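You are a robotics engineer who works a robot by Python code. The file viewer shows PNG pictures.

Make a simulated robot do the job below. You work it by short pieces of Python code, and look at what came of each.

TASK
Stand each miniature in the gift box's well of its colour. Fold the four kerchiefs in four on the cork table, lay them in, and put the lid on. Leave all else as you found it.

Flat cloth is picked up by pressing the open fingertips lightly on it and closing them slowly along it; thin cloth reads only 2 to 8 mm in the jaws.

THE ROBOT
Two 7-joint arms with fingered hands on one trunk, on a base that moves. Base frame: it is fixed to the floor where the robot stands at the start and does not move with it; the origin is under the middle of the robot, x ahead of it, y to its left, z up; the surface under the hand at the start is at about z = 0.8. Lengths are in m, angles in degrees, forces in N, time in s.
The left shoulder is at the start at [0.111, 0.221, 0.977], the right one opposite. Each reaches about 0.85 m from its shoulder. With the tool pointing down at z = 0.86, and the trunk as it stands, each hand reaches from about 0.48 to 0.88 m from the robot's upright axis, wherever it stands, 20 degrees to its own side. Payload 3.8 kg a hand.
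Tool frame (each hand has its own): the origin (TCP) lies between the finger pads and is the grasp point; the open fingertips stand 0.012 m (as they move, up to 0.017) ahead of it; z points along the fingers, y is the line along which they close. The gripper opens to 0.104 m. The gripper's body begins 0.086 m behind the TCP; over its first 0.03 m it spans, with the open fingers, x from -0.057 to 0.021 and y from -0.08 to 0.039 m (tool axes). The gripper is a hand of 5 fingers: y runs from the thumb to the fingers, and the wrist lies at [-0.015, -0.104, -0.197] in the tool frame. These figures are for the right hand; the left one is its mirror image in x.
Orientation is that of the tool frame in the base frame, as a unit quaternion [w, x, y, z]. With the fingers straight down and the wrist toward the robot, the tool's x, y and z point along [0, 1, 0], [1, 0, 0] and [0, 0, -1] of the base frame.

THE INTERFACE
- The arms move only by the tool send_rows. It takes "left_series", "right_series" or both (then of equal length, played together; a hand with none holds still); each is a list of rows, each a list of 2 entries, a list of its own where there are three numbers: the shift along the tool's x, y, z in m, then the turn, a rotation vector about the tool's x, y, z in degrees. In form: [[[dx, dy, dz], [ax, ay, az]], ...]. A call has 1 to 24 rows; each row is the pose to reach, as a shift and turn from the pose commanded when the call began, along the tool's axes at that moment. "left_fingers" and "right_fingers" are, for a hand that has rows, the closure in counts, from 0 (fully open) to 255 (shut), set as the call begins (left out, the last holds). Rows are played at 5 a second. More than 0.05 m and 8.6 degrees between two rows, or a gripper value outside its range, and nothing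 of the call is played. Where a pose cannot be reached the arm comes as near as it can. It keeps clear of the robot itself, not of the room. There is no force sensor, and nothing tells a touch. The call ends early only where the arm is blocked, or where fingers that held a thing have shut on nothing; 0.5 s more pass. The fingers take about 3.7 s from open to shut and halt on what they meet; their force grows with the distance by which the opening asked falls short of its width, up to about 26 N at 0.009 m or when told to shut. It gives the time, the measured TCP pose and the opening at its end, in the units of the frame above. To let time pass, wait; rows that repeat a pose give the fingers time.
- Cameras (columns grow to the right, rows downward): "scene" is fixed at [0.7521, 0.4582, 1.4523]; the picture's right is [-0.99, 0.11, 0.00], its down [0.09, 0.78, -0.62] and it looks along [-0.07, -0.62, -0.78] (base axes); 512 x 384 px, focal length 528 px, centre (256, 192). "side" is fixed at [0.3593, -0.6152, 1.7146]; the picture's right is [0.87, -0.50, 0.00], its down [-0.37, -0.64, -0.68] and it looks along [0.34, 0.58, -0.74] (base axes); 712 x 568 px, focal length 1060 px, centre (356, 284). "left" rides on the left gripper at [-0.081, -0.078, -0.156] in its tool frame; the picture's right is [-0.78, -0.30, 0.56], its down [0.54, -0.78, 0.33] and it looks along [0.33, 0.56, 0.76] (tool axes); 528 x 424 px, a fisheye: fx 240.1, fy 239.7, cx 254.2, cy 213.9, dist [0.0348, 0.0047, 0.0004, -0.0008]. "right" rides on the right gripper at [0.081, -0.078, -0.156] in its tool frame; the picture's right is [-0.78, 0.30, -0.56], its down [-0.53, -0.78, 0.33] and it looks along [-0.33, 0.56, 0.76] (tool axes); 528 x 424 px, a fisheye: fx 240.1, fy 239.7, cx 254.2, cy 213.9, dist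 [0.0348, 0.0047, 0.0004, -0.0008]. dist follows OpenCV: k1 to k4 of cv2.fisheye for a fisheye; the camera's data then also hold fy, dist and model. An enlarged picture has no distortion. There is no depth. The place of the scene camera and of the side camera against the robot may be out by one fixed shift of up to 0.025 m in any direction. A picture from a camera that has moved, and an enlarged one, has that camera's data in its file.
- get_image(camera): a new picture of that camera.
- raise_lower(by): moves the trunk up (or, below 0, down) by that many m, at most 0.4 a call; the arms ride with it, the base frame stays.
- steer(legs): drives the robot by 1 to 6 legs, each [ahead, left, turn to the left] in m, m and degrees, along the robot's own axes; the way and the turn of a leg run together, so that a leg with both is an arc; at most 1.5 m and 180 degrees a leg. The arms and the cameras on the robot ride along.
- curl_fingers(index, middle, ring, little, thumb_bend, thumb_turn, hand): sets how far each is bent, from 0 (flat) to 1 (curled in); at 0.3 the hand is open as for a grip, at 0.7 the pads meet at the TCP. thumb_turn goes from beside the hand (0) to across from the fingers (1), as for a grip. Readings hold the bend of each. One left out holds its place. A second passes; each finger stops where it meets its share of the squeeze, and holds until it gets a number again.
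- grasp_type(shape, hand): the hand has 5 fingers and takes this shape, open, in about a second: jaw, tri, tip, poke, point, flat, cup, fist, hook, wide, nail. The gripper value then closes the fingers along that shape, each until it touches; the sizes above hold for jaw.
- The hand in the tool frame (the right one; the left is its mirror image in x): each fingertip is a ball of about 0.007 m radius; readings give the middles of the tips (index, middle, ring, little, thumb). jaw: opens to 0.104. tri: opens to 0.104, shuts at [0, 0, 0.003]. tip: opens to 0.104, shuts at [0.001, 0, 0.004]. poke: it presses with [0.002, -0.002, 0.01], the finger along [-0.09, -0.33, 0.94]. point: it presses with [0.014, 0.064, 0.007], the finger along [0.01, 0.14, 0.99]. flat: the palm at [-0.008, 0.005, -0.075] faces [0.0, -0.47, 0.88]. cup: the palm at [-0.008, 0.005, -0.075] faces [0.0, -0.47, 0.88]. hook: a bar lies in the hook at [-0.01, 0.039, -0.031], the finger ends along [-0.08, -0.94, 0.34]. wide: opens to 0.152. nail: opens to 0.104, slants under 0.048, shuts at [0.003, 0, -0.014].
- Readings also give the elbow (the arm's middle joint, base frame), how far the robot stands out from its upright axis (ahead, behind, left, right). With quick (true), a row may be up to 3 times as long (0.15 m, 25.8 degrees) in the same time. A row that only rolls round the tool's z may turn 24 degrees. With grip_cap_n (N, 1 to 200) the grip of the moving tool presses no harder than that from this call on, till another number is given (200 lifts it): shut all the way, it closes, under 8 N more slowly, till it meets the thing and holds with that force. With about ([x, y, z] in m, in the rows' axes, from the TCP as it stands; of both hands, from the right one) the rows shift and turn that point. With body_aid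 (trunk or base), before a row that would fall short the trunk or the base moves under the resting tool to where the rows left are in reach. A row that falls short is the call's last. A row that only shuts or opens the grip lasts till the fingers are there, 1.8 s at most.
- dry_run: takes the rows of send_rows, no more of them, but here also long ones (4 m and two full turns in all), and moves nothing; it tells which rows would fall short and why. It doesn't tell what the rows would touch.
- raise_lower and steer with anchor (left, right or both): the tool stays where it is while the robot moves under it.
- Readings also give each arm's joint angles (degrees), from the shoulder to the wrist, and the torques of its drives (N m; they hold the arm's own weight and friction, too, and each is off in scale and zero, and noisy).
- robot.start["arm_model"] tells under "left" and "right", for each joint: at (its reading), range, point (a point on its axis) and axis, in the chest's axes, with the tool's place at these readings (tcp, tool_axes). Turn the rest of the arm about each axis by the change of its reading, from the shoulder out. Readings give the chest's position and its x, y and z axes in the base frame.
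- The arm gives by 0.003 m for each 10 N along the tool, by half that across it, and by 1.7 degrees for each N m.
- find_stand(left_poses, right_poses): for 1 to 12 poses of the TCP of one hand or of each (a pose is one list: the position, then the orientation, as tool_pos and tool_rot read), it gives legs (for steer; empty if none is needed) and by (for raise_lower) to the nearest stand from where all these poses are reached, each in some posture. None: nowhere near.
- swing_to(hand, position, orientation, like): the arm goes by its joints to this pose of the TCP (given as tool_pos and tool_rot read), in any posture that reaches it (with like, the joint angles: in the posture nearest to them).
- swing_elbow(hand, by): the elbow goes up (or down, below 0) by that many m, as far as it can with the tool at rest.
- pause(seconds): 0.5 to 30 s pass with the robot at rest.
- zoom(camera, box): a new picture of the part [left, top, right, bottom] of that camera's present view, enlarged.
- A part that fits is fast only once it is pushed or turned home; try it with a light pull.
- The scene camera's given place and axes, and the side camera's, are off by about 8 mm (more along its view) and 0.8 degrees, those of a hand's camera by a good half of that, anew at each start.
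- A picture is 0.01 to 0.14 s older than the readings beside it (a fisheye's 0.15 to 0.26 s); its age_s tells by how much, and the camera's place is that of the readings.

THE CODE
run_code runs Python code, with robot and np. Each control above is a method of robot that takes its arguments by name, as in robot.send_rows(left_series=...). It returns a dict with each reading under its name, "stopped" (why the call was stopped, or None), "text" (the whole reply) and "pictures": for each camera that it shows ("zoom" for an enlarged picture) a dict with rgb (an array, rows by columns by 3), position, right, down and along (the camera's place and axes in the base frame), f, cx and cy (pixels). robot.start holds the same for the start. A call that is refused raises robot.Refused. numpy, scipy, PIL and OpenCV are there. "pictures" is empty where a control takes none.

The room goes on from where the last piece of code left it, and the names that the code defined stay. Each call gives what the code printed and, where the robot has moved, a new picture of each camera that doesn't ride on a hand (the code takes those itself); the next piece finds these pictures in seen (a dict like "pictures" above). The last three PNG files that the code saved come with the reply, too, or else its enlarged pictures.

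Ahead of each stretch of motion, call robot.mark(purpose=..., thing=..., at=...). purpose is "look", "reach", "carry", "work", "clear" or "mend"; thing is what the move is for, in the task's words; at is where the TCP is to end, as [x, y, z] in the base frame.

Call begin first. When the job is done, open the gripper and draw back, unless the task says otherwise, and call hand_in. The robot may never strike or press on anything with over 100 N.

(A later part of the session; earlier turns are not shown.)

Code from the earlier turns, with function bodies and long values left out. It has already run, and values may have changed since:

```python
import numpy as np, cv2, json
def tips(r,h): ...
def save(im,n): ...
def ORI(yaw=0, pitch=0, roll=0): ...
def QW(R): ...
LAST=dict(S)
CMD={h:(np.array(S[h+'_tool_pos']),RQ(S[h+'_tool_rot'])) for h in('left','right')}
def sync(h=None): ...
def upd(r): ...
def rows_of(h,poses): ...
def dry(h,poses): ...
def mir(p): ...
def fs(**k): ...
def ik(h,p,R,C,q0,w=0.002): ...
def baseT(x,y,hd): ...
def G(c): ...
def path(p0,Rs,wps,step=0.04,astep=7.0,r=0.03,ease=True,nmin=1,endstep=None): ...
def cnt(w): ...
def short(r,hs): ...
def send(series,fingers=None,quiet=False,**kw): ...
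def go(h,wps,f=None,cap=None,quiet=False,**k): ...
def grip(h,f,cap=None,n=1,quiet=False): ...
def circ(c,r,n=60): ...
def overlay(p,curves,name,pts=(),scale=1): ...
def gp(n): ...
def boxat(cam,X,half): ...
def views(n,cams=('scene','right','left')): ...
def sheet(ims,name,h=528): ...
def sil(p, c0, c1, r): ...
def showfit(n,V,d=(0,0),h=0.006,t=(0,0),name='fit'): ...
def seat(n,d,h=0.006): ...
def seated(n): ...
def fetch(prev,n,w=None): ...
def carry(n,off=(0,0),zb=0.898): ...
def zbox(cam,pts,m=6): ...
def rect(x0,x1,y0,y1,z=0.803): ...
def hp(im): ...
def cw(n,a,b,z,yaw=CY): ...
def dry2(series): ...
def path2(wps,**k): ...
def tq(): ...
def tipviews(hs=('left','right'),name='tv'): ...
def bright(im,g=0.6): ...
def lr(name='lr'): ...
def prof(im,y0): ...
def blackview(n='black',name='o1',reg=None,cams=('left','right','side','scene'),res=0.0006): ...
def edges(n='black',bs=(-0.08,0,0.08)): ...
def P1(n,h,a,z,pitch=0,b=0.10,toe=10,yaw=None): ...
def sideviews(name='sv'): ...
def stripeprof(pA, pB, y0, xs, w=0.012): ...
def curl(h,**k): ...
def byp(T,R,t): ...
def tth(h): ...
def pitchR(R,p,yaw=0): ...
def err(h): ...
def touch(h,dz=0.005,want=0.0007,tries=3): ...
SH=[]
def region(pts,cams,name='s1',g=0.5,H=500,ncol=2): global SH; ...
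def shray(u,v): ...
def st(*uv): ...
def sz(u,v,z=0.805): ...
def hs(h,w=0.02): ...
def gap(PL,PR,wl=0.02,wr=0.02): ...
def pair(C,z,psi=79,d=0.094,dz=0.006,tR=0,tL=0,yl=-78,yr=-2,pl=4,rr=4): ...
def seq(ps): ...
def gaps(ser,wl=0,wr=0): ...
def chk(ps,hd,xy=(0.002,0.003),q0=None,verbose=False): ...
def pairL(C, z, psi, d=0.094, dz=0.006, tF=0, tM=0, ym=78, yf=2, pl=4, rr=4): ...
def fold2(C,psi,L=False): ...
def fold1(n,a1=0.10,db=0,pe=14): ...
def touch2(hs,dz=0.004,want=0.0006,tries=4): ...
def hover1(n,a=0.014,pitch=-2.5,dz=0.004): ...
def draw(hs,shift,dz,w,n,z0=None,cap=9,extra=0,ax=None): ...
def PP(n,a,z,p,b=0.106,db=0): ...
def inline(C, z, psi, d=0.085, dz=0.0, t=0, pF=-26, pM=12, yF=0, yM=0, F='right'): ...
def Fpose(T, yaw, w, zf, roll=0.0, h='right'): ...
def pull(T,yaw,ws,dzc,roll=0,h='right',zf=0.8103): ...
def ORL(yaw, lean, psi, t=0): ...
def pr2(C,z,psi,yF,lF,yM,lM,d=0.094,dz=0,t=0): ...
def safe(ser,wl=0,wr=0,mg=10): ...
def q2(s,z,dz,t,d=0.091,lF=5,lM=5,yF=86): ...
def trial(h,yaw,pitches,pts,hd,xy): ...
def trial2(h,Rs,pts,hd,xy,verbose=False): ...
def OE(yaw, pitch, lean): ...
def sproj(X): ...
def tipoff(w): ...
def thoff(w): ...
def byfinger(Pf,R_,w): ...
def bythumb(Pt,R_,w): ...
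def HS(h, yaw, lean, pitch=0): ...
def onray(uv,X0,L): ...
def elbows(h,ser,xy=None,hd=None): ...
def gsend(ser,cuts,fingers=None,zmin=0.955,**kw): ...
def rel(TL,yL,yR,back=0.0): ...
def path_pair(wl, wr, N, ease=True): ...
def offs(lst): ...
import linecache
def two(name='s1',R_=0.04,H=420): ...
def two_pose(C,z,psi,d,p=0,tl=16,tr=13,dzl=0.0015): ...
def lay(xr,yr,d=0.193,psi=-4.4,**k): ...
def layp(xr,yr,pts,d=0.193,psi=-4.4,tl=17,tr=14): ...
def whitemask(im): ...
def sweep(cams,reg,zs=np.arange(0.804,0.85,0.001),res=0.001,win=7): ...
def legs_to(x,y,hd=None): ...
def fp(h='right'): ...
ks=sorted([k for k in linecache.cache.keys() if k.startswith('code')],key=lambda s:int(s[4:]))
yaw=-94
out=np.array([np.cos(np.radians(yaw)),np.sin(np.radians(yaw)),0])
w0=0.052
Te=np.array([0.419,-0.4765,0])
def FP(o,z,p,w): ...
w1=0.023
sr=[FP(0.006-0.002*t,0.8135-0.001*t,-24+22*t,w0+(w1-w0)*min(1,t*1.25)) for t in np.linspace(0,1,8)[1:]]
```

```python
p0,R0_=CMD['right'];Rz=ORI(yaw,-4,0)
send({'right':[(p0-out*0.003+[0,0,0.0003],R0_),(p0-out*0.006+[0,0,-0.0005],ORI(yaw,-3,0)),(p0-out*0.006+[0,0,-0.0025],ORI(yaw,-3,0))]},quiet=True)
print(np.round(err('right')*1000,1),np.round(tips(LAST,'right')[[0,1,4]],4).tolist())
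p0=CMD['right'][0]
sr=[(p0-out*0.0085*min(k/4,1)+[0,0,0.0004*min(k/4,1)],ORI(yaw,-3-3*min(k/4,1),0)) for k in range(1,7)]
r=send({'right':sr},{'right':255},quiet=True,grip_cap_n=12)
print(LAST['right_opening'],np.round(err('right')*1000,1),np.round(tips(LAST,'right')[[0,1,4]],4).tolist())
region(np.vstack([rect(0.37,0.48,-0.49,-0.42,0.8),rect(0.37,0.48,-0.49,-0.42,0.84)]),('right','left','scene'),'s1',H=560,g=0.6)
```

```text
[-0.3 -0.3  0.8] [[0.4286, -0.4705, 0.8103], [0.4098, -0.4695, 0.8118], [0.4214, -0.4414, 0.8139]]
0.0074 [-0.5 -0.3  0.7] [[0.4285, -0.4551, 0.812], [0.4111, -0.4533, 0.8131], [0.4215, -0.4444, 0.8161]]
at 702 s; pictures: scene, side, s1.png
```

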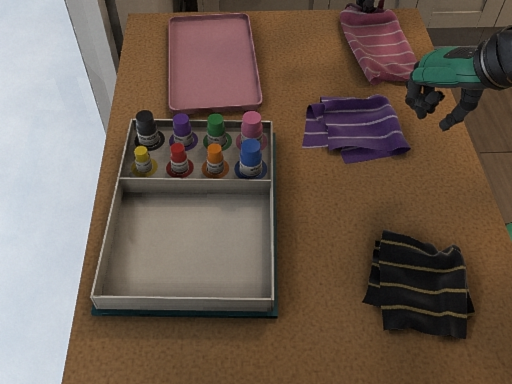

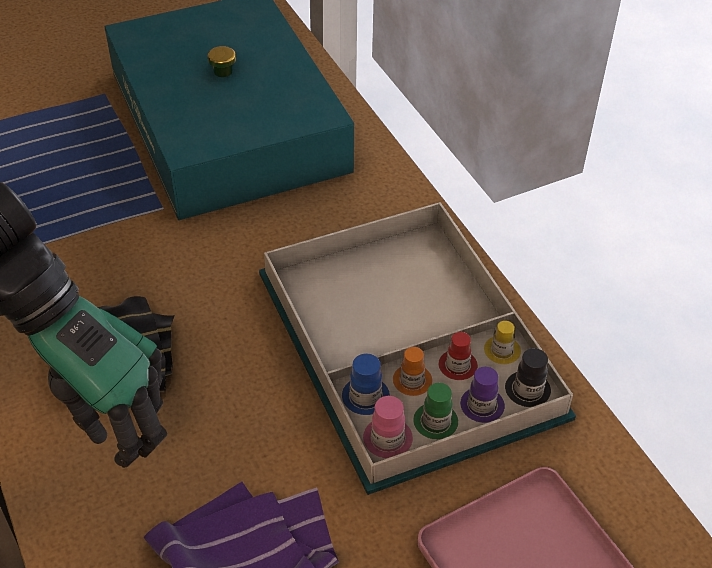

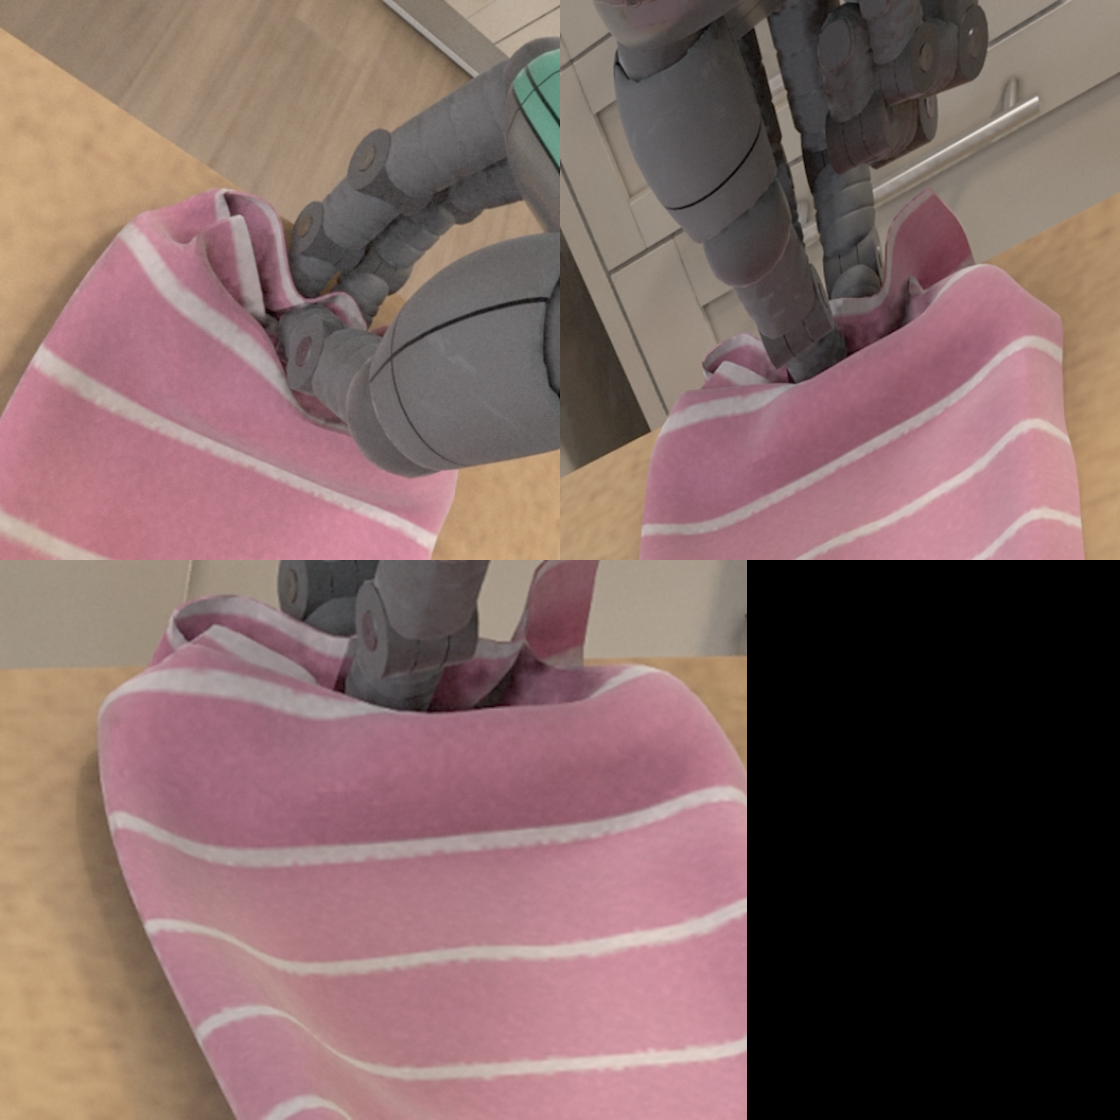

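```python
robot.mark(purpose='work',thing='pink kerchief',at=[0.42,-0.46,0.845])
p0,R0_=CMD['right']
r=send({'right':path(p0,R0_,[(p0+out*0.012+[0,0,0.03],ORI(yaw,-14,0))],step=0.01)},quiet=True)
print(r['stopped'],LAST['right_opening'],np.round(tips(LAST,'right')[[0,1,4]],4).tolist())
region(np.vstack([rect(0.36,0.48,-0.49,-0.41,0.8),rect(0.36,0.48,-0.49,-0.41,0.86)]),('right','left','scene'),'s1',H=560,g=0.6)
```

```text
None 0.0023 [[0.4296, -0.4658, 0.8409], [0.4099, -0.4643, 0.8426], [0.4213, -0.457, 0.8454]]
at 703 s; pictures: scene, side, s1.png
```

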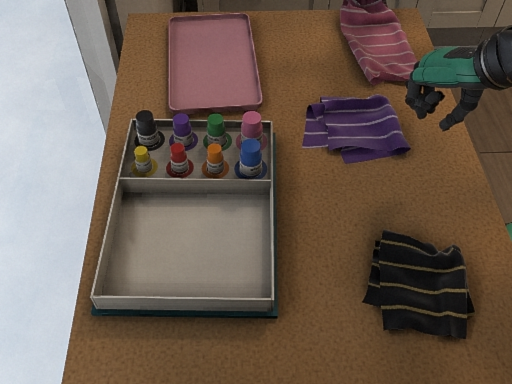

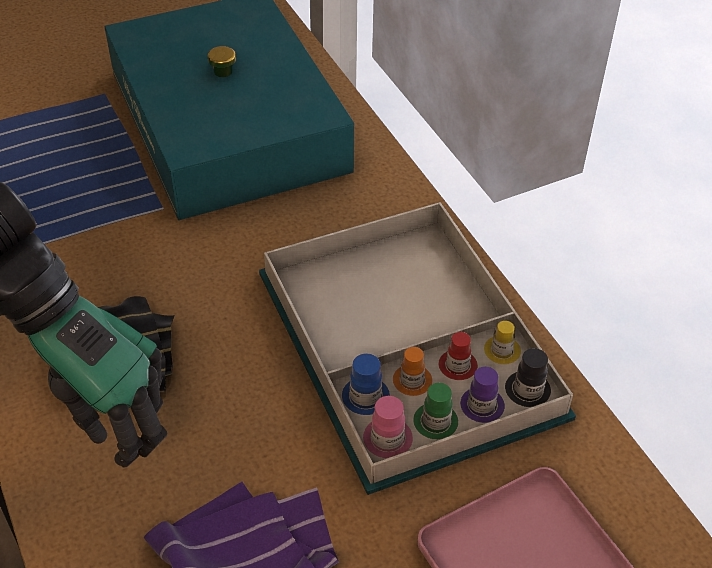

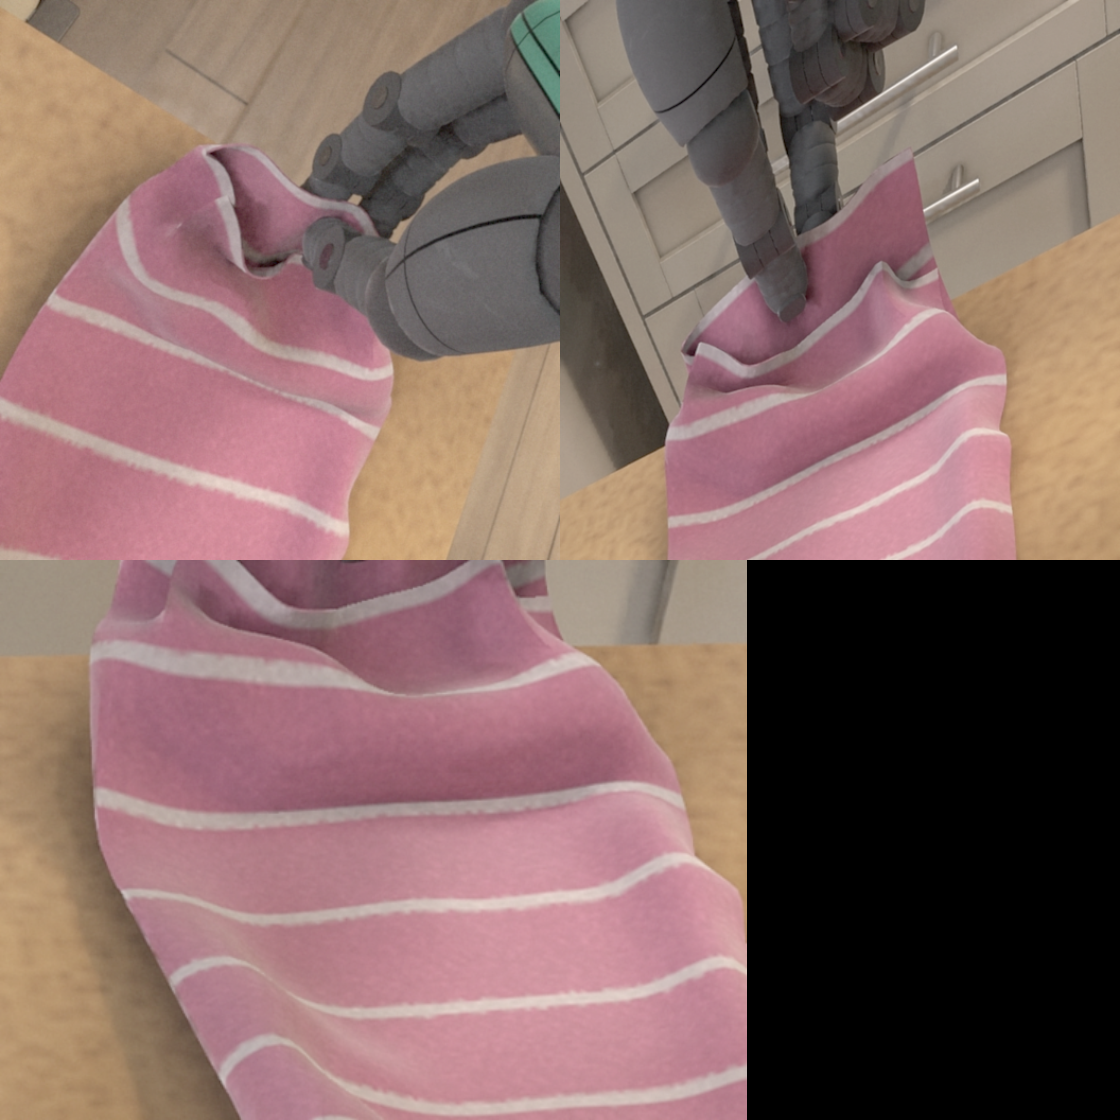

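```python
robot.mark(purpose='mend',thing='pink kerchief',at=[0.417,-0.515,0.81])
sr=path(*CMD['right'],[FP(0.02,0.818,-25,0),FP(0.047,0.802,-36,0)],step=0.012)
if safe({'right':sr},0.02,0):
    r=send({'right':sr})
    print(np.round(tips(LAST,'right')[[0,1,4]],4))
    region(np.vstack([rect(0.36,0.49,-0.54,-0.44,0.795),rect(0.36,0.49,-0.54,-0.44,0.83)]),('right','left','scene'),'s1',H=620,g=0.6)
```

```text
gap 289 ['every row is in reach']
t=705.4 stopped=None
 right: pos [0.415, -0.5204, 0.8097] err_mm [-1.  -0.3  0.3] rot_err [ 0.1 -0.   0. ] open 0.0023 q [111.2, 24.8, -78.1, 44.0, 80.6, -98.5, 83.3] right joints allow a turn about the tool's z of: [10.0, -120.0]
[[ 0.4248 -0.5239  0.8036]
 [ 0.405  -0.5231  0.8052]
 [ 0.4163 -0.5174  0.8109]]
at 705 s; pictures: scene, side, s1.png
```

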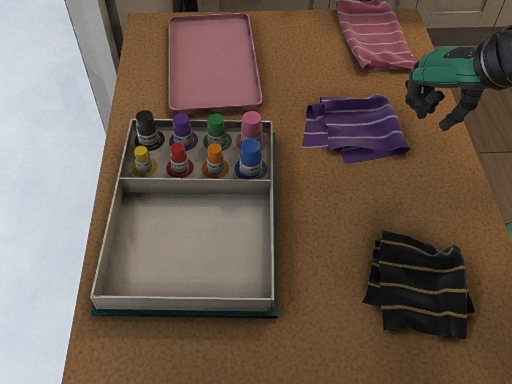

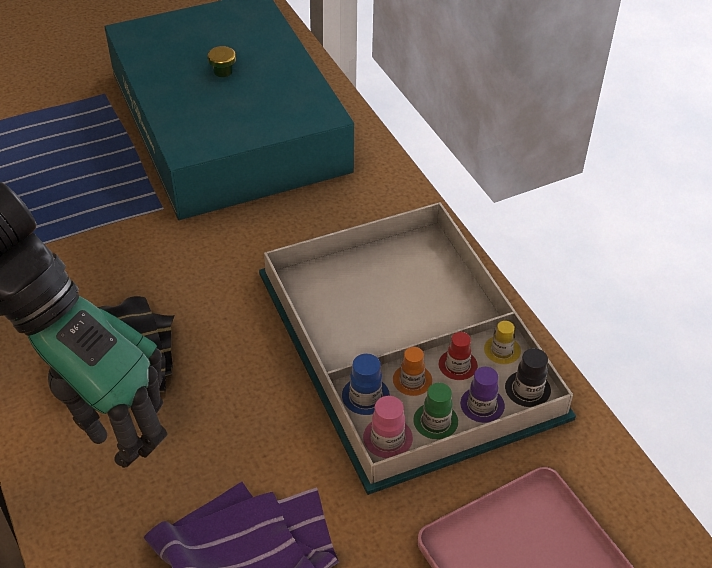

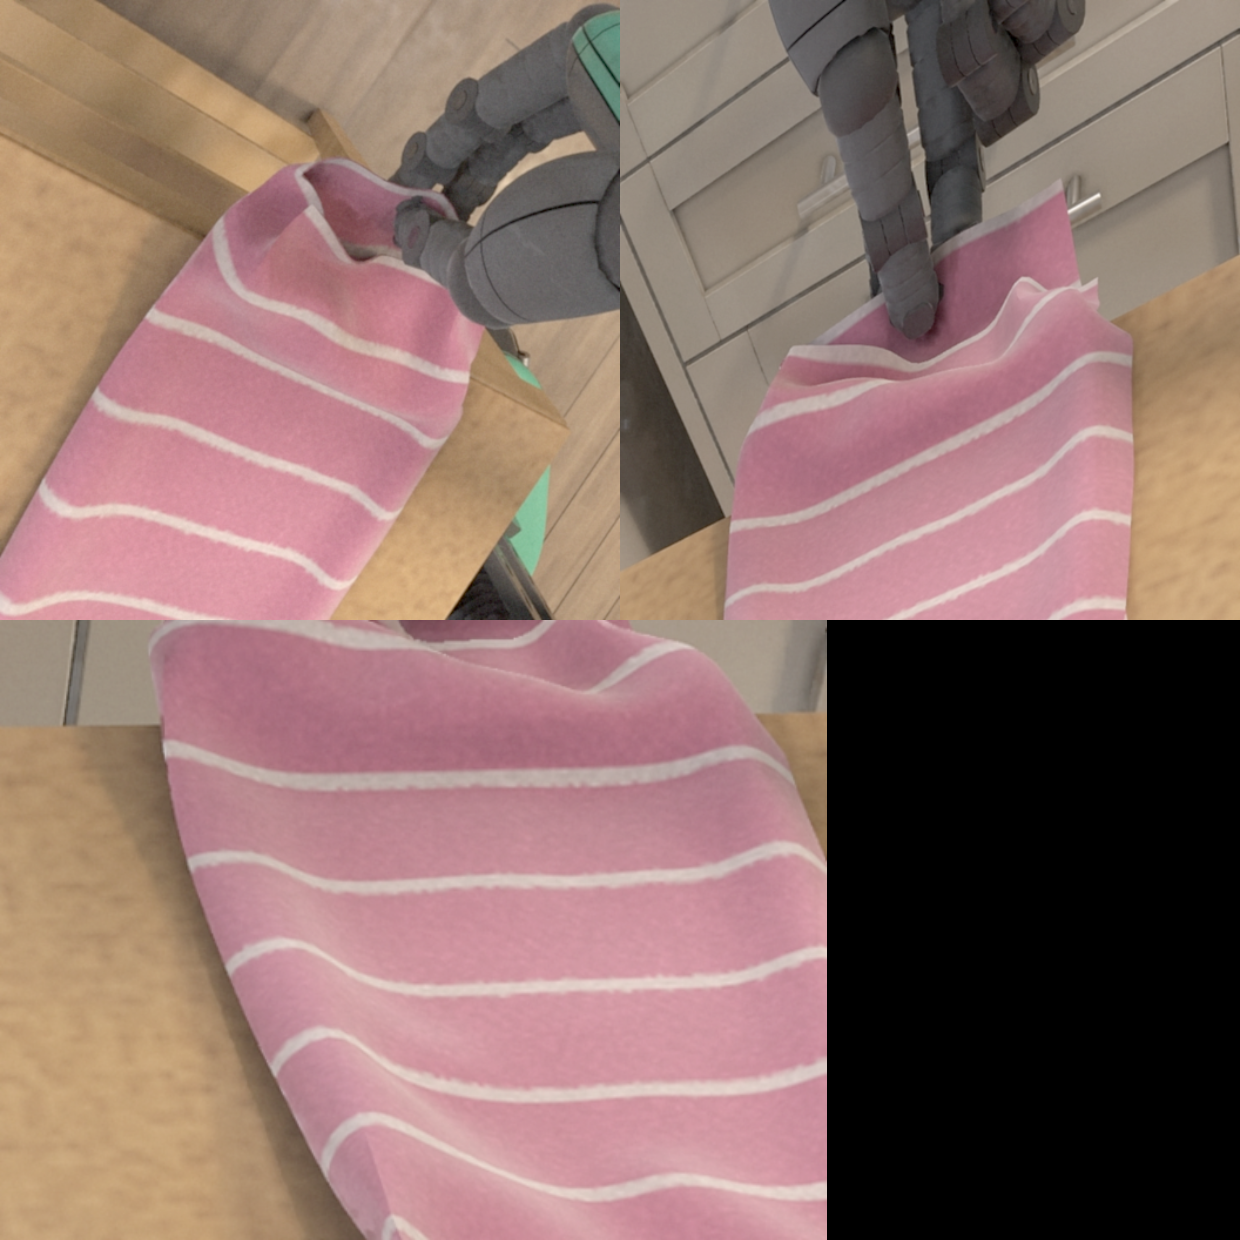

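```python
w0=0.042;Te=np.array([0.418,-0.4765,0])
sr=[FP(0.046,0.80,-37,0.008),FP(0.043,0.796,-38,0.018),FP(0.038,0.792,-39,0.028),FP(0.031,0.788,-40,0.038),FP(0.023,0.786,-40,w0),FP(0.015,0.786,-40,w0),FP(0.009,0.788,-40,w0),FP(0.0085,0.797,-39,w0),FP(0.0085,0.806,-38,w0),FP(0.007,0.812,-37,w0)]
print([round((p[0]+p[1].apply(thoff(w_)))[2],3) for p,w_ in zip(sr,[0.008,0.018,0.028,0.038]+[w0]*6)])
if safe({'right':sr},0.02,w0):
    r=send({'right':sr},{'right':cnt(w0)})
    print(np.round(tips(LAST,'right')[[0,1,4]],4))
    region(np.vstack([rect(0.36,0.49,-0.53,-0.44,0.795),rect(0.36,0.49,-0.53,-0.44,0.85)]),('right','left','scene'),'s1',H=620,g=0.6)
```

```text
[np.float64(0.815), np.float64(0.817), np.float64(0.82), np.float64(0.823), np.float64(0.824), np.float64(0.824), np.float64(0.826), np.float64(0.834), np.float64(0.842), np.float64(0.848)]
gap 343 ['every row is in reach']
t=707.8 stopped=None
 right: pos [0.4175, -0.464, 0.8332] err_mm [-1.4 -0.4  1.2] rot_err [-0.1 -0.1 -0.1] open 0.041 q [111.9, 26.1, -77.3, 55.6, 83.2, -101.4, 93.9] right joints allow a turn about the tool's z of: [20.0, -140.0]
[[ 0.425  -0.4841  0.8131]
 [ 0.4072 -0.4833  0.813 ]
 [ 0.4191 -0.4392  0.8478]]
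at 708 s; pictures: scene, side, s1.png
```

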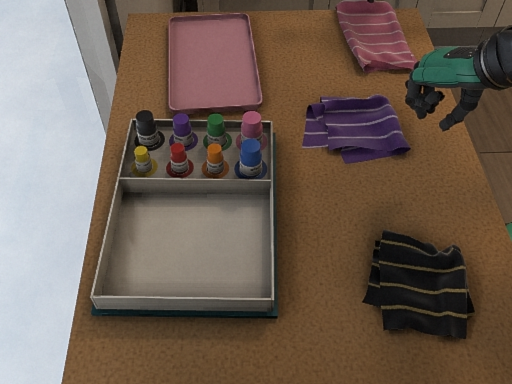

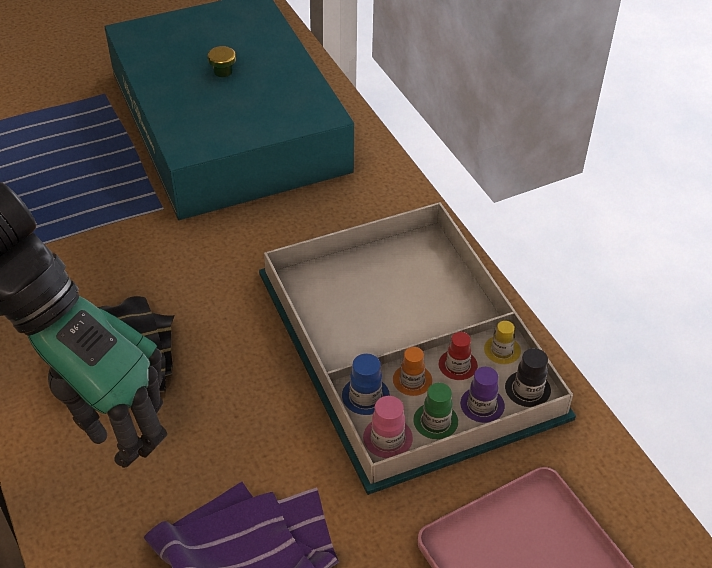

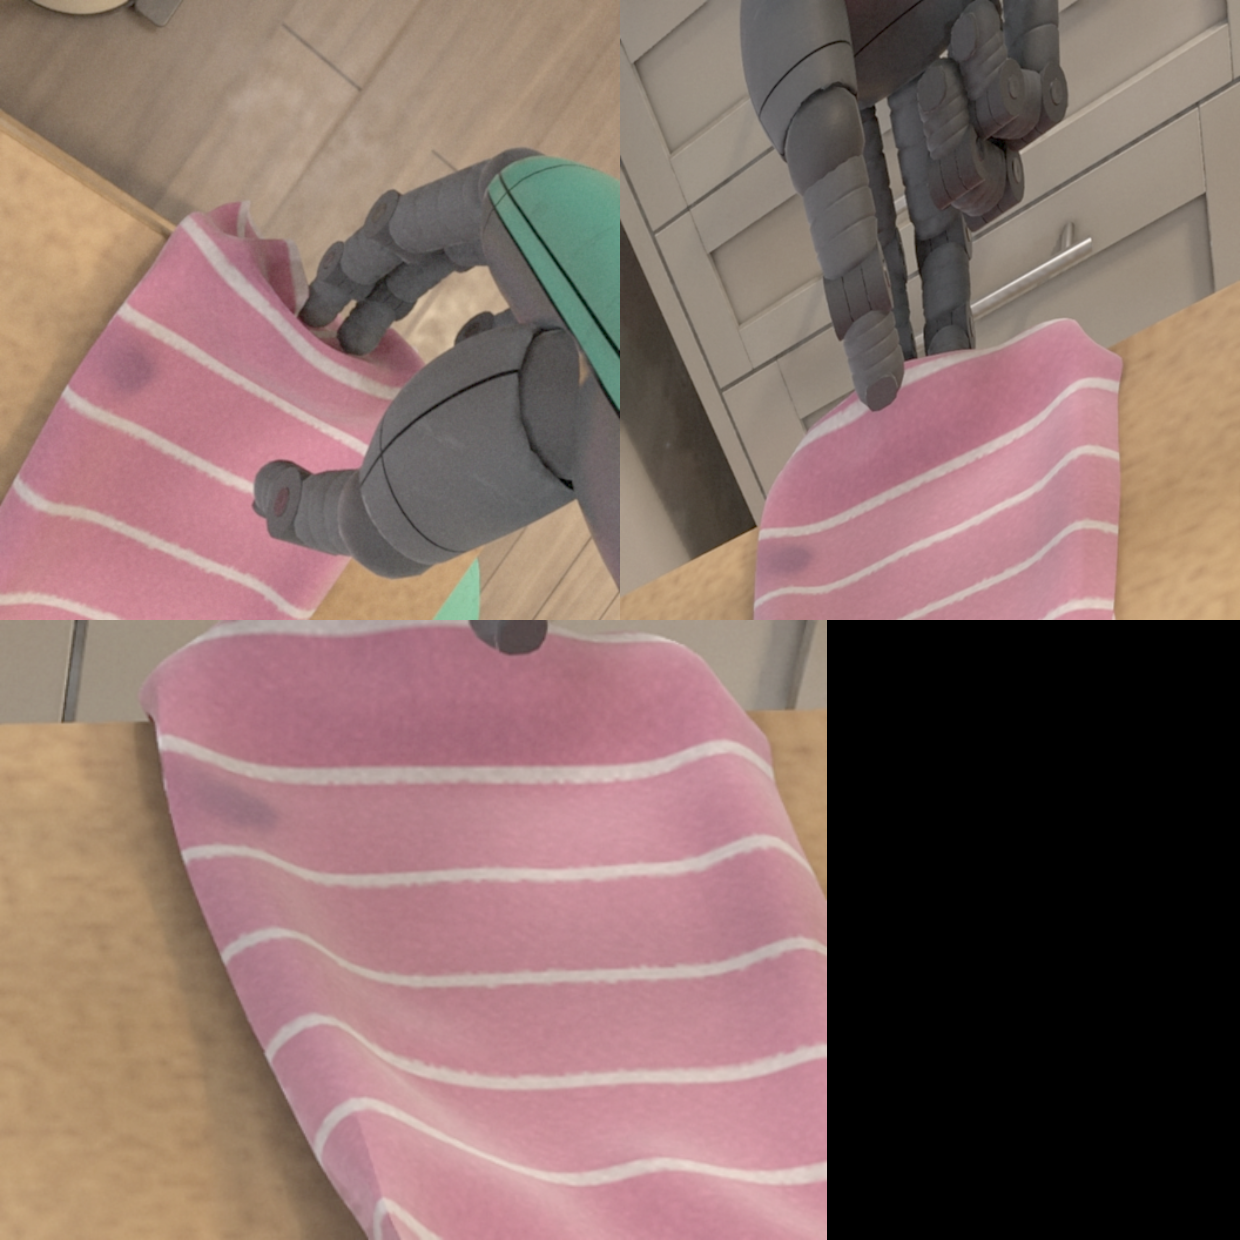

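```python
w0=0.085
sr=path(*CMD['right'],[FP(0.03,0.812,-37,0.055),FP(0.052,0.795,-38,0.072),FP(0.056,0.772,-40,w0)],step=0.011,nmin=9)
print([round((p[0]+p[1].apply(thoff(w0)))[2],3) for p in sr])
if safe({'right':sr},0.02,w0):
    r=send({'right':sr},{'right':cnt(w0)})
    print(np.round(tips(LAST,'right')[[0,1,4]],4))
    region(np.vstack([rect(0.35,0.5,-0.53,-0.46,0.75),rect(0.35,0.5,-0.53,-0.46,0.83)]),('right',),'s1',H=900,g=0.6)
```

```text
[np.float64(0.861), np.float64(0.863), np.float64(0.862), np.float64(0.86), np.float64(0.856), np.float64(0.851), np.float64(0.844), np.float64(0.84), np.float64(0.837)]
gap 326 ['every row is in reach']
t=710.1 stopped=None
 right: pos [0.4162, -0.4975, 0.8076] err_mm [-0.4 -0.4  0.7] rot_err [-0.1 -0.   0.1] open 0.0874 q [109.6, 25.3, -76.3, 46.7, 83.0, -99.0, 85.7] right joints allow a turn about the tool's z of: [10.0, -120.0]
[[ 0.4232 -0.5335  0.7714]
 [ 0.4049 -0.5322  0.7716]
 [ 0.4185 -0.4574  0.8375]]
at 710 s; pictures: scene, side, s1.png
```

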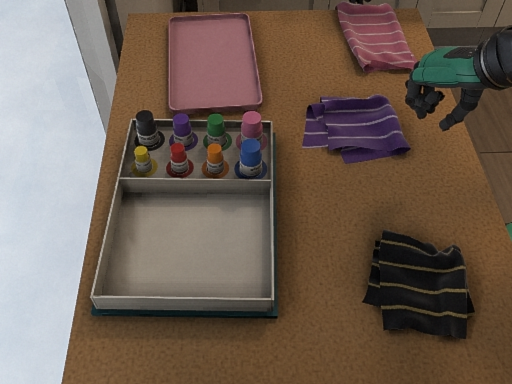

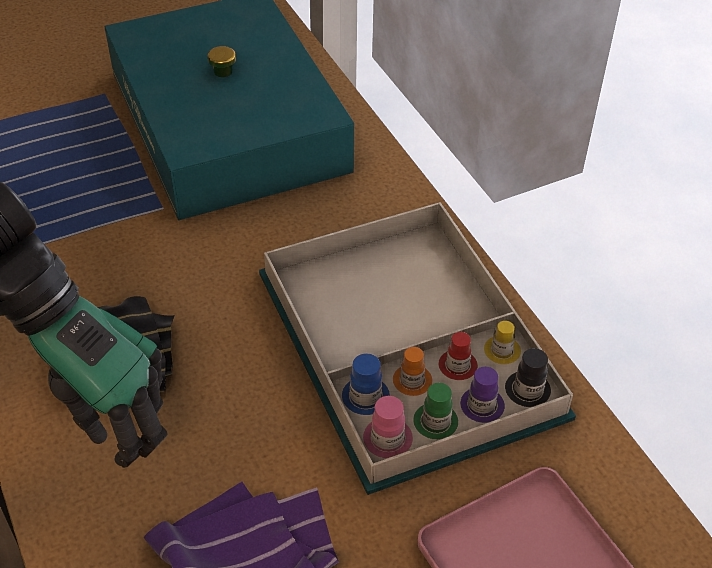

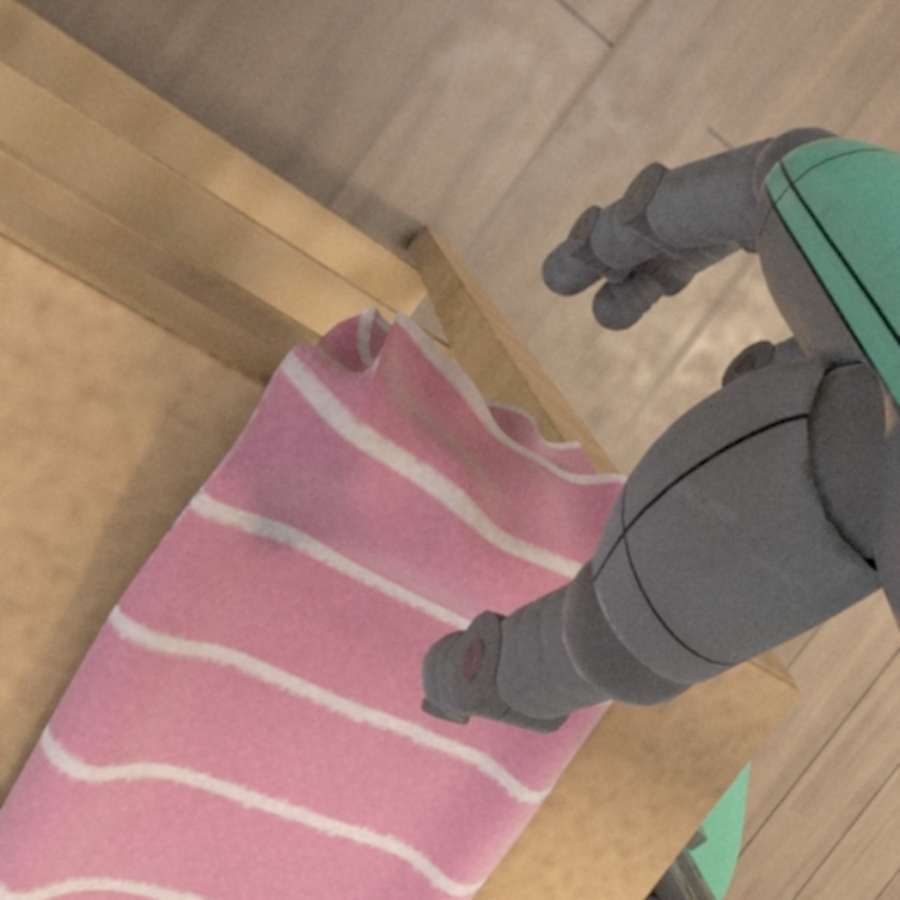

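```python
def oz(uv,zs):
    o=[]
    for z in zs:
        p=sz(*uv,z);o.append((z,round(p[0],3),round(float((p-Te)@out)*1000)))
    return o
print('cam',SH[0]['p']['position'])
print('table top edge',oz((100,290),[0.804]),oz((260,385),[0.804]))
for uv in ((100,245),(100,205),(100,140),(100,75),(290,330)): print('band',uv,oz(uv,[0.79,0.78,0.77,0.76,0.74,0.70,0.6,0.5,0.3]))
print('bottom edge',oz((510,408),[0.785,0.775,0.765,0.755]),oz((578,443),[0.785,0.775,0.765,0.755]))
print('top edge',oz((450,365),[0.81,0.80,0.79]),oz((510,445),[0.81,0.8,0.79]),oz((400,315),[0.81,0.8,0.79]))
print('s7',oz((440,485),[0.82,0.812]))
print('crease end',oz((368,312),[0.8,0.79,0.78,0.77]))
```

```text
cam [ 0.4911 -0.543   0.9739]
table top edge [(0.804, np.float64(0.511), 3)] [(0.804, np.float64(0.476), 2)]
band (100, 245) [(0.79, np.float64(0.517), 6), (0.78, np.float64(0.518), 3), (0.77, np.float64(0.52), 0), (0.76, np.float64(0.521), -3), (0.74, np.float64(0.524), -9), (0.7, np.float64(0.53), -21), (0.6, np.float64(0.544), -51), (0.5, np.float64(0.558), -81), (0.3, np.float64(0.586), -141)]
band (100, 205) [(0.79, np.float64(0.521), 13), (0.78, np.float64(0.522), 11), (0.77, np.float64(0.524), 8), (0.76, np.float64(0.526), 5), (0.74, np.float64(0.529), 0), (0.7, np.float64(0.535), -10), (0.6, np.float64(0.551), -36), (0.5, np.float64(0.568), -63), (0.3, np.float64(0.6), -115)]
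band (100, 140) [(0.79, np.float64(0.527), 25), (0.78, np.float64(0.528), 23), (0.77, np.float64(0.53), 21), (0.76, np.float64(0.532), 19), (0.74, np.float64(0.536), 15), (0.7, np.float64(0.544), 7), (0.6, np.float64(0.563), -13), (0.5, np.float64(0.583), -33), (0.3, np.float64(0.621), -73)]
band (100, 75) [(0.79, np.float64(0.532), 36), (0.78, np.float64(0.534), 34), (0.77, np.float64(0.537), 33), (0.76, np.float64(0.539), 31), (0.74, np.float64(0.543), 29), (0.7, np.float64(0.552), 23), (0.6, np.float64(0.575), 9), (0.5, np.float64(0.597), -5), (0.3, np.float64(0.642), -33)]
band (290, 330) [(0.79, np.float64(0.475), 12), (0.78, np.float64(0.475), 9), (0.77, np.float64(0.474), 6), (0.76, np.float64(0.473), 3), (0.74, np.float64(0.471), -2), (0.7, np.float64(0.468), -13), (0.6, np.float64(0.459), -40), (0.5, np.float64(0.451), -67), (0.3, np.float64(0.434), -121)]
bottom edge [(0.785, np.float64(0.419), 22), (0.775, np.float64(0.415), 20), (0.765, np.float64(0.412), 18), (0.755, np.float64(0.408), 16)] [(0.785, np.float64(0.398), 24), (0.775, np.float64(0.393), 22), (0.765, np.float64(0.388), 20), (0.755, np.float64(0.383), 18)]
top edge [(0.81, np.float64(0.445), 28), (0.8, np.float64(0.442), 26), (0.79, np.float64(0.44), 24)] [(0.81, np.float64(0.424), 21), (0.8, np.float64(0.42), 18), (0.79, np.float64(0.416), 16)] [(0.81, np.float64(0.46), 32), (0.8, np.float64(0.458), 30), (0.79, np.float64(0.456), 28)]
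s7 [(0.82, np.float64(0.436), 8), (0.812, np.float64(0.433), 6)]
crease end [(0.8, np.float64(0.464), 26), (0.79, np.float64(0.463), 25), (0.78, np.float64(0.461), 23), (0.77, np.float64(0.46), 21)]
at 710 s; pictures: none, as the robot has not moved
```

```python
w0=0.089;Te=np.array([0.411,-0.476,0])
sr=path(*CMD['right'],[FP(0.042,0.751,-47,w0),FP(0.004,0.751,-47,w0),FP(0.0095,0.77,-47,w0),FP(0.0105,0.79,-45,w0)],step=0.009,r=0.005)
print(len(sr),[round((p[0]+p[1].apply(thoff(w0)))[2],3) for p in sr])
if safe({'right':sr},0.02,w0):
    r=send({'right':sr})
    print(np.round(tips(LAST,'right')[[0,1,4]],4))
    region(np.vstack([rect(0.35,0.5,-0.53,-0.46,0.76),rect(0.35,0.5,-0.53,-0.46,0.84)]),('right','left'),'s1',H=700,g=0.6)
```

```text
12 [np.float64(0.836), np.float64(0.832), np.float64(0.828), np.float64(0.828), np.float64(0.828), np.float64(0.828), np.float64(0.831), np.float64(0.839), np.float64(0.847), np.float64(0.856), np.float64(0.862), np.float64(0.865)]
gap 319 ['every row is in reach']
t=713.0 stopped=None
 right: pos [0.4121, -0.4532, 0.8293] err_mm [-0.5 -0.2  0.1] rot_err [ 0.2 -0.2 -0. ] open 0.0874 q [109.5, 27.7, -74.2, 55.2, 88.6, -101.3, 92.7] right joints allow a turn about the tool's z of: [20.0, -140.0]
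[[ 0.4193 -0.4858  0.7901]
 [ 0.4011 -0.4845  0.7901]
 [ 0.4142 -0.416   0.8628]]
at 713 s; pictures: scene, side, s1.png
```

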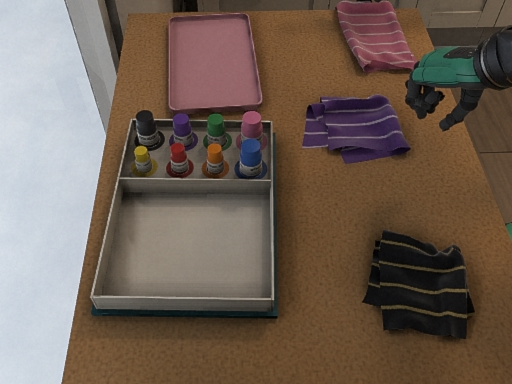

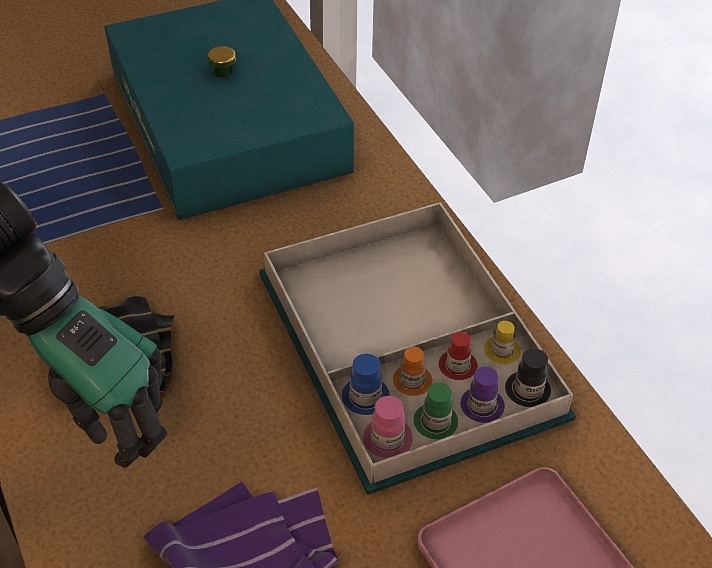

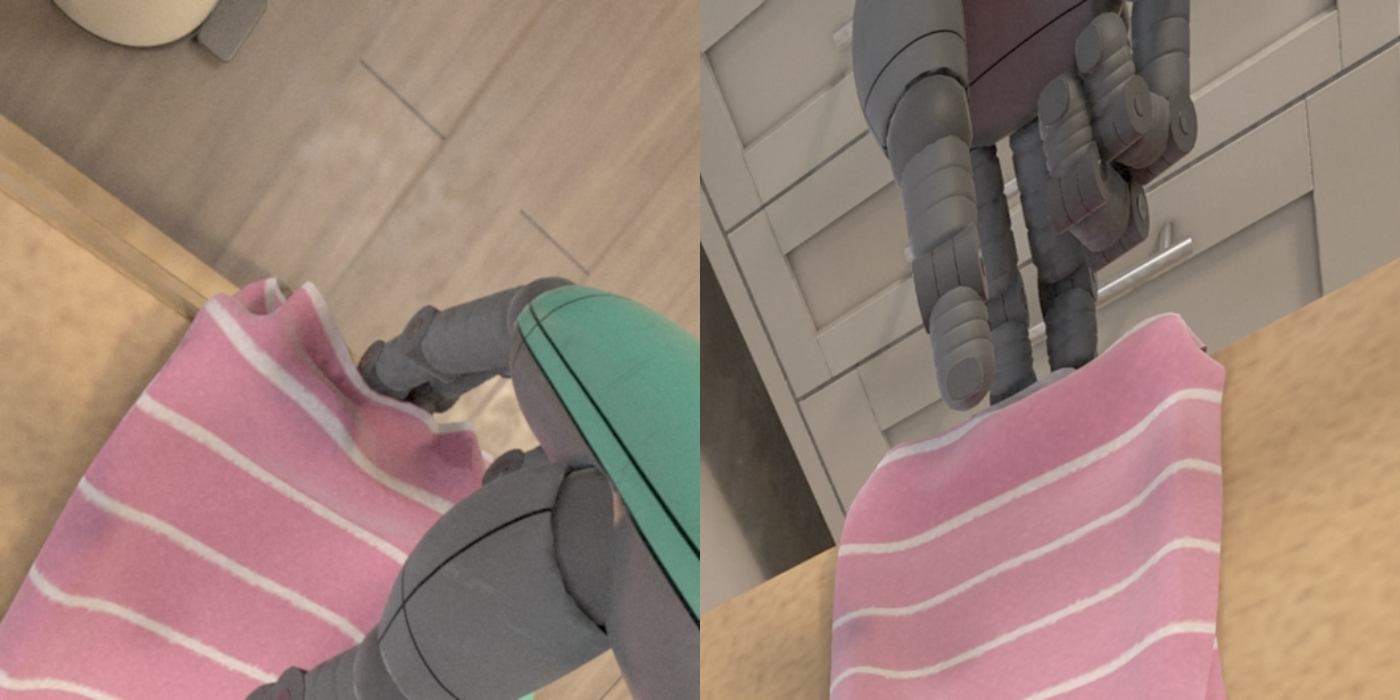

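```python
w1=0.05
sr=[FP(0.0105,0.796,-44,0.08),FP(0.0105,0.803,-42,0.07),FP(0.010,0.81,-40,0.06),FP(0.009,0.816,-38,w1),FP(0.008,0.82,-38,w1)]
if safe({'right':sr},0.02,w0):
    r=send({'right':sr},{'right':cnt(w1)})
    print(np.round(tips(LAST,'right')[[0,1,4]],4))
    region(np.vstack([rect(0.35,0.48,-0.52,-0.46,0.77),rect(0.35,0.48,-0.52,-0.46,0.85)]),('right','left'),'s1',H=700,g=0.6)
```

```text
gap 318 ['every row is in reach']
t=714.7 stopped=None
 right: pos [0.4111, -0.461, 0.8433] err_mm [-0.9  0.3  0.4] rot_err [ 0.2  0.2 -0.1] open 0.0491 q [112.3, 27.3, -76.1, 57.2, 84.3, -103.0, 94.4] right joints allow a turn about the tool's z of: [20.0, -140.0]
[[ 0.4183 -0.4845  0.82  ]
 [ 0.4005 -0.4821  0.8204]
 [ 0.413  -0.434   0.8605]]
at 715 s; pictures: scene, side, s1.png
```

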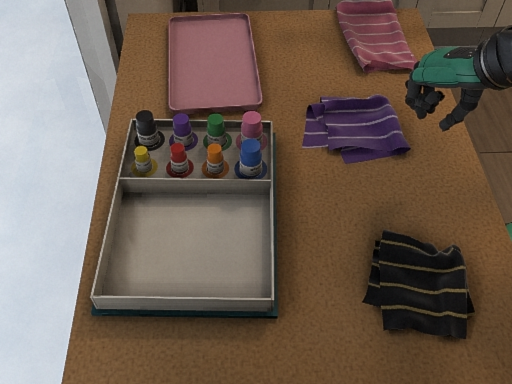

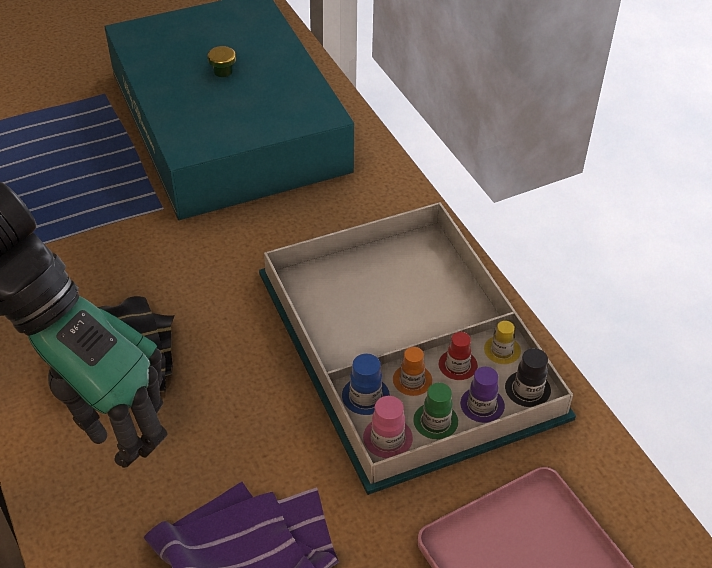

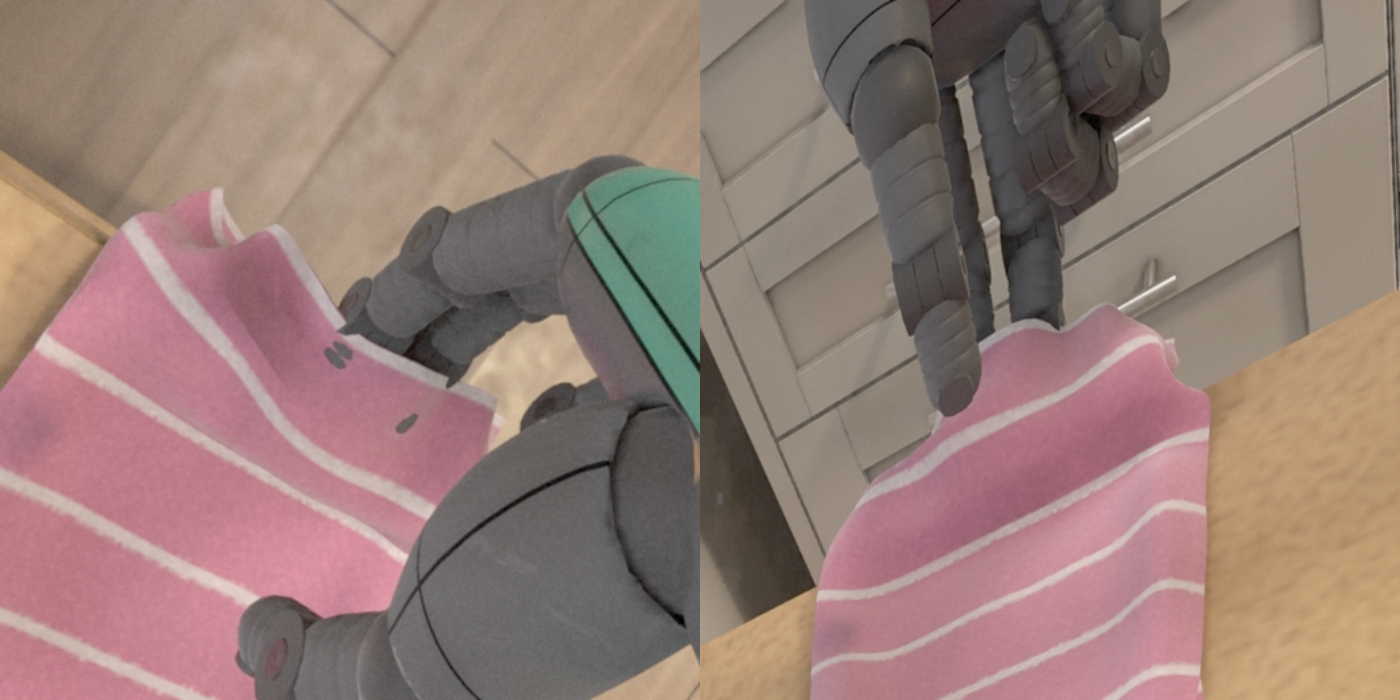

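```python
ims=[]
for cam,c in (('right',[0.455,-0.495,0.80]),('right',[0.385,-0.495,0.805]),('left',[0.38,-0.49,0.82]),('scene',[0.41,-0.47,0.81])):
    R_=0.025 if cam!='scene' else 0.07
    p=zbox(cam,[np.array(c)+[a,b,e] for a in(-R_,R_) for b in(-R_,R_) for e in(-0.025,0.025)],1);im=bright(p['rgb'],0.6);ims.append(cv2.resize(im,(640,int(640*im.shape[0]/im.shape[1]))))
Hm=max(i.shape[0] for i in ims);ims=[np.pad(i,((0,Hm-i.shape[0]),(0,0),(0,0))) for i in ims]
save(np.vstack([np.hstack(ims[:2]),np.hstack(ims[2:])]),'s1')
```

```text
at 715 s; pictures: s1.png
```

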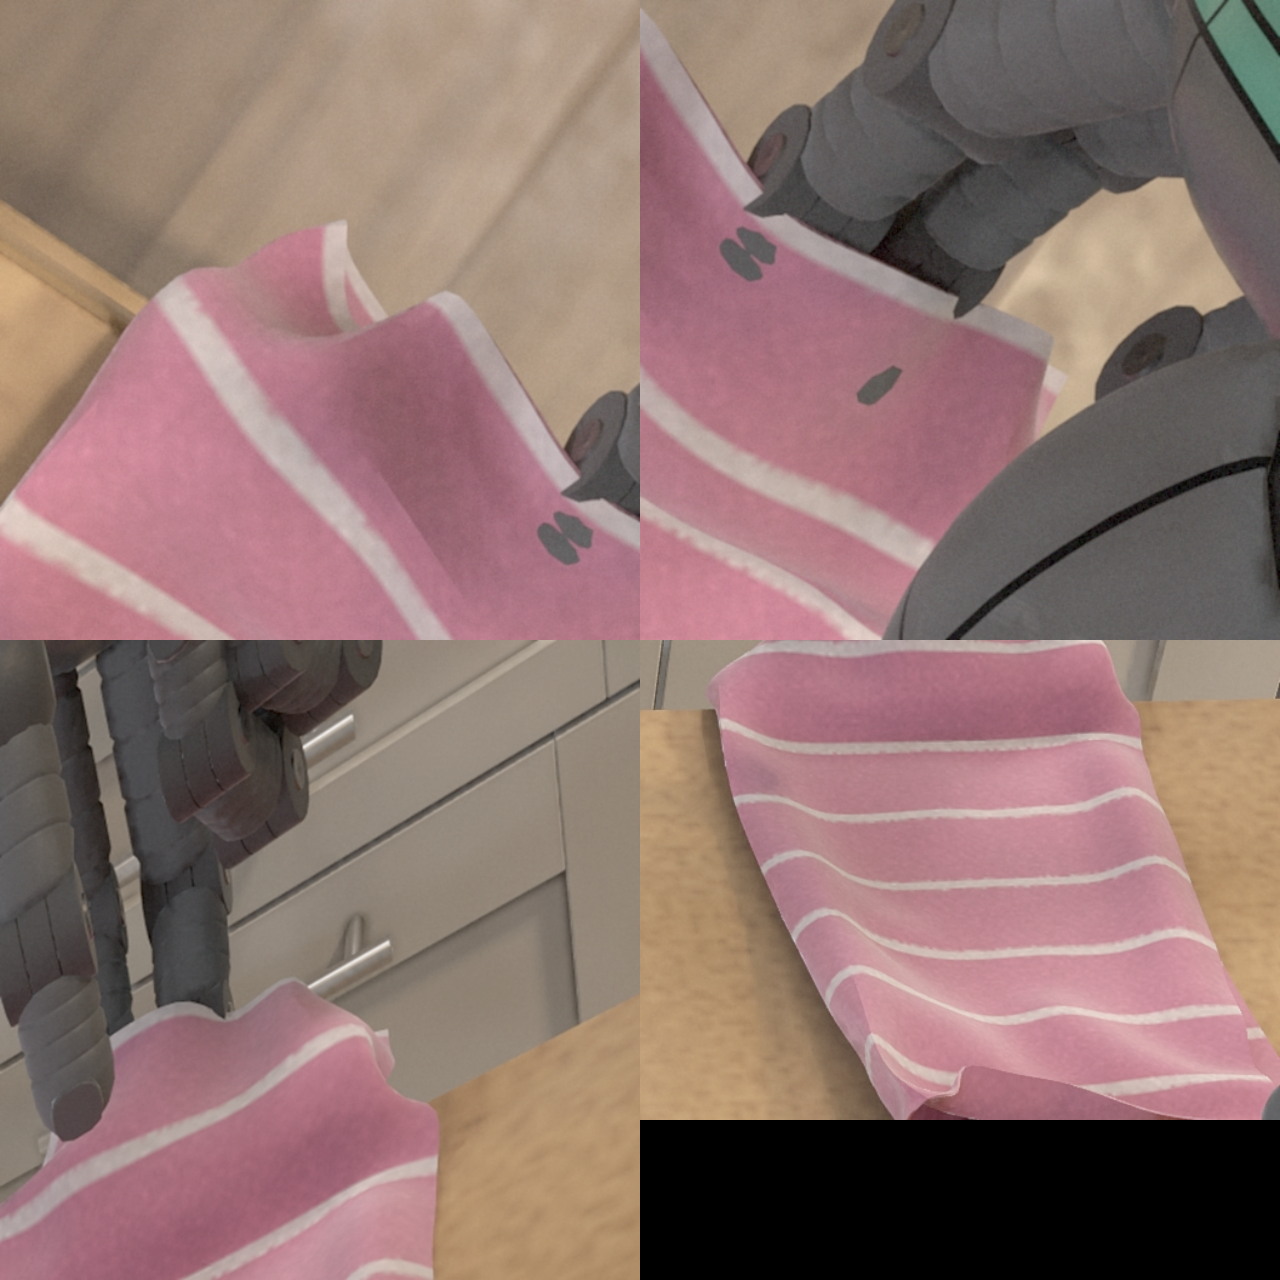

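```python
w0=0.094
sa=path(*CMD['right'],[FP(0.03,0.808,-42,0.065),FP(0.048,0.78,-48,0.085),FP(0.04,0.744,-52,w0)],step=0.014,r=0.012,nmin=9)
sb=path(*sa[-1],[FP(-0.003,0.744,-52,w0),FP(-0.003,0.767,-52,w0),FP(0.011,0.772,-51,w0),FP(0.012,0.788,-48,w0)],step=0.009,r=0.004)
sr=sa+sb
print(len(sr),min(round((p[0]+p[1].apply(thoff(w0)))[2],3) for p in sr))
if safe({'right':sr},0.02,w0):
    r=send({'right':sa},{'right':cnt(w0)},quiet=True)
    region(np.vstack([rect(0.36,0.48,-0.52,-0.46,0.75),rect(0.36,0.48,-0.52,-0.46,0.82)]),('right',),'s2',H=700,g=0.6)
    print(oz((350,350),[0.77]))
```

```text
21 0.831
gap 319 ['every row is in reach']
[(0.77, np.float64(0.416), 1)]
at 717 s; pictures: scene, side, s2.png
```

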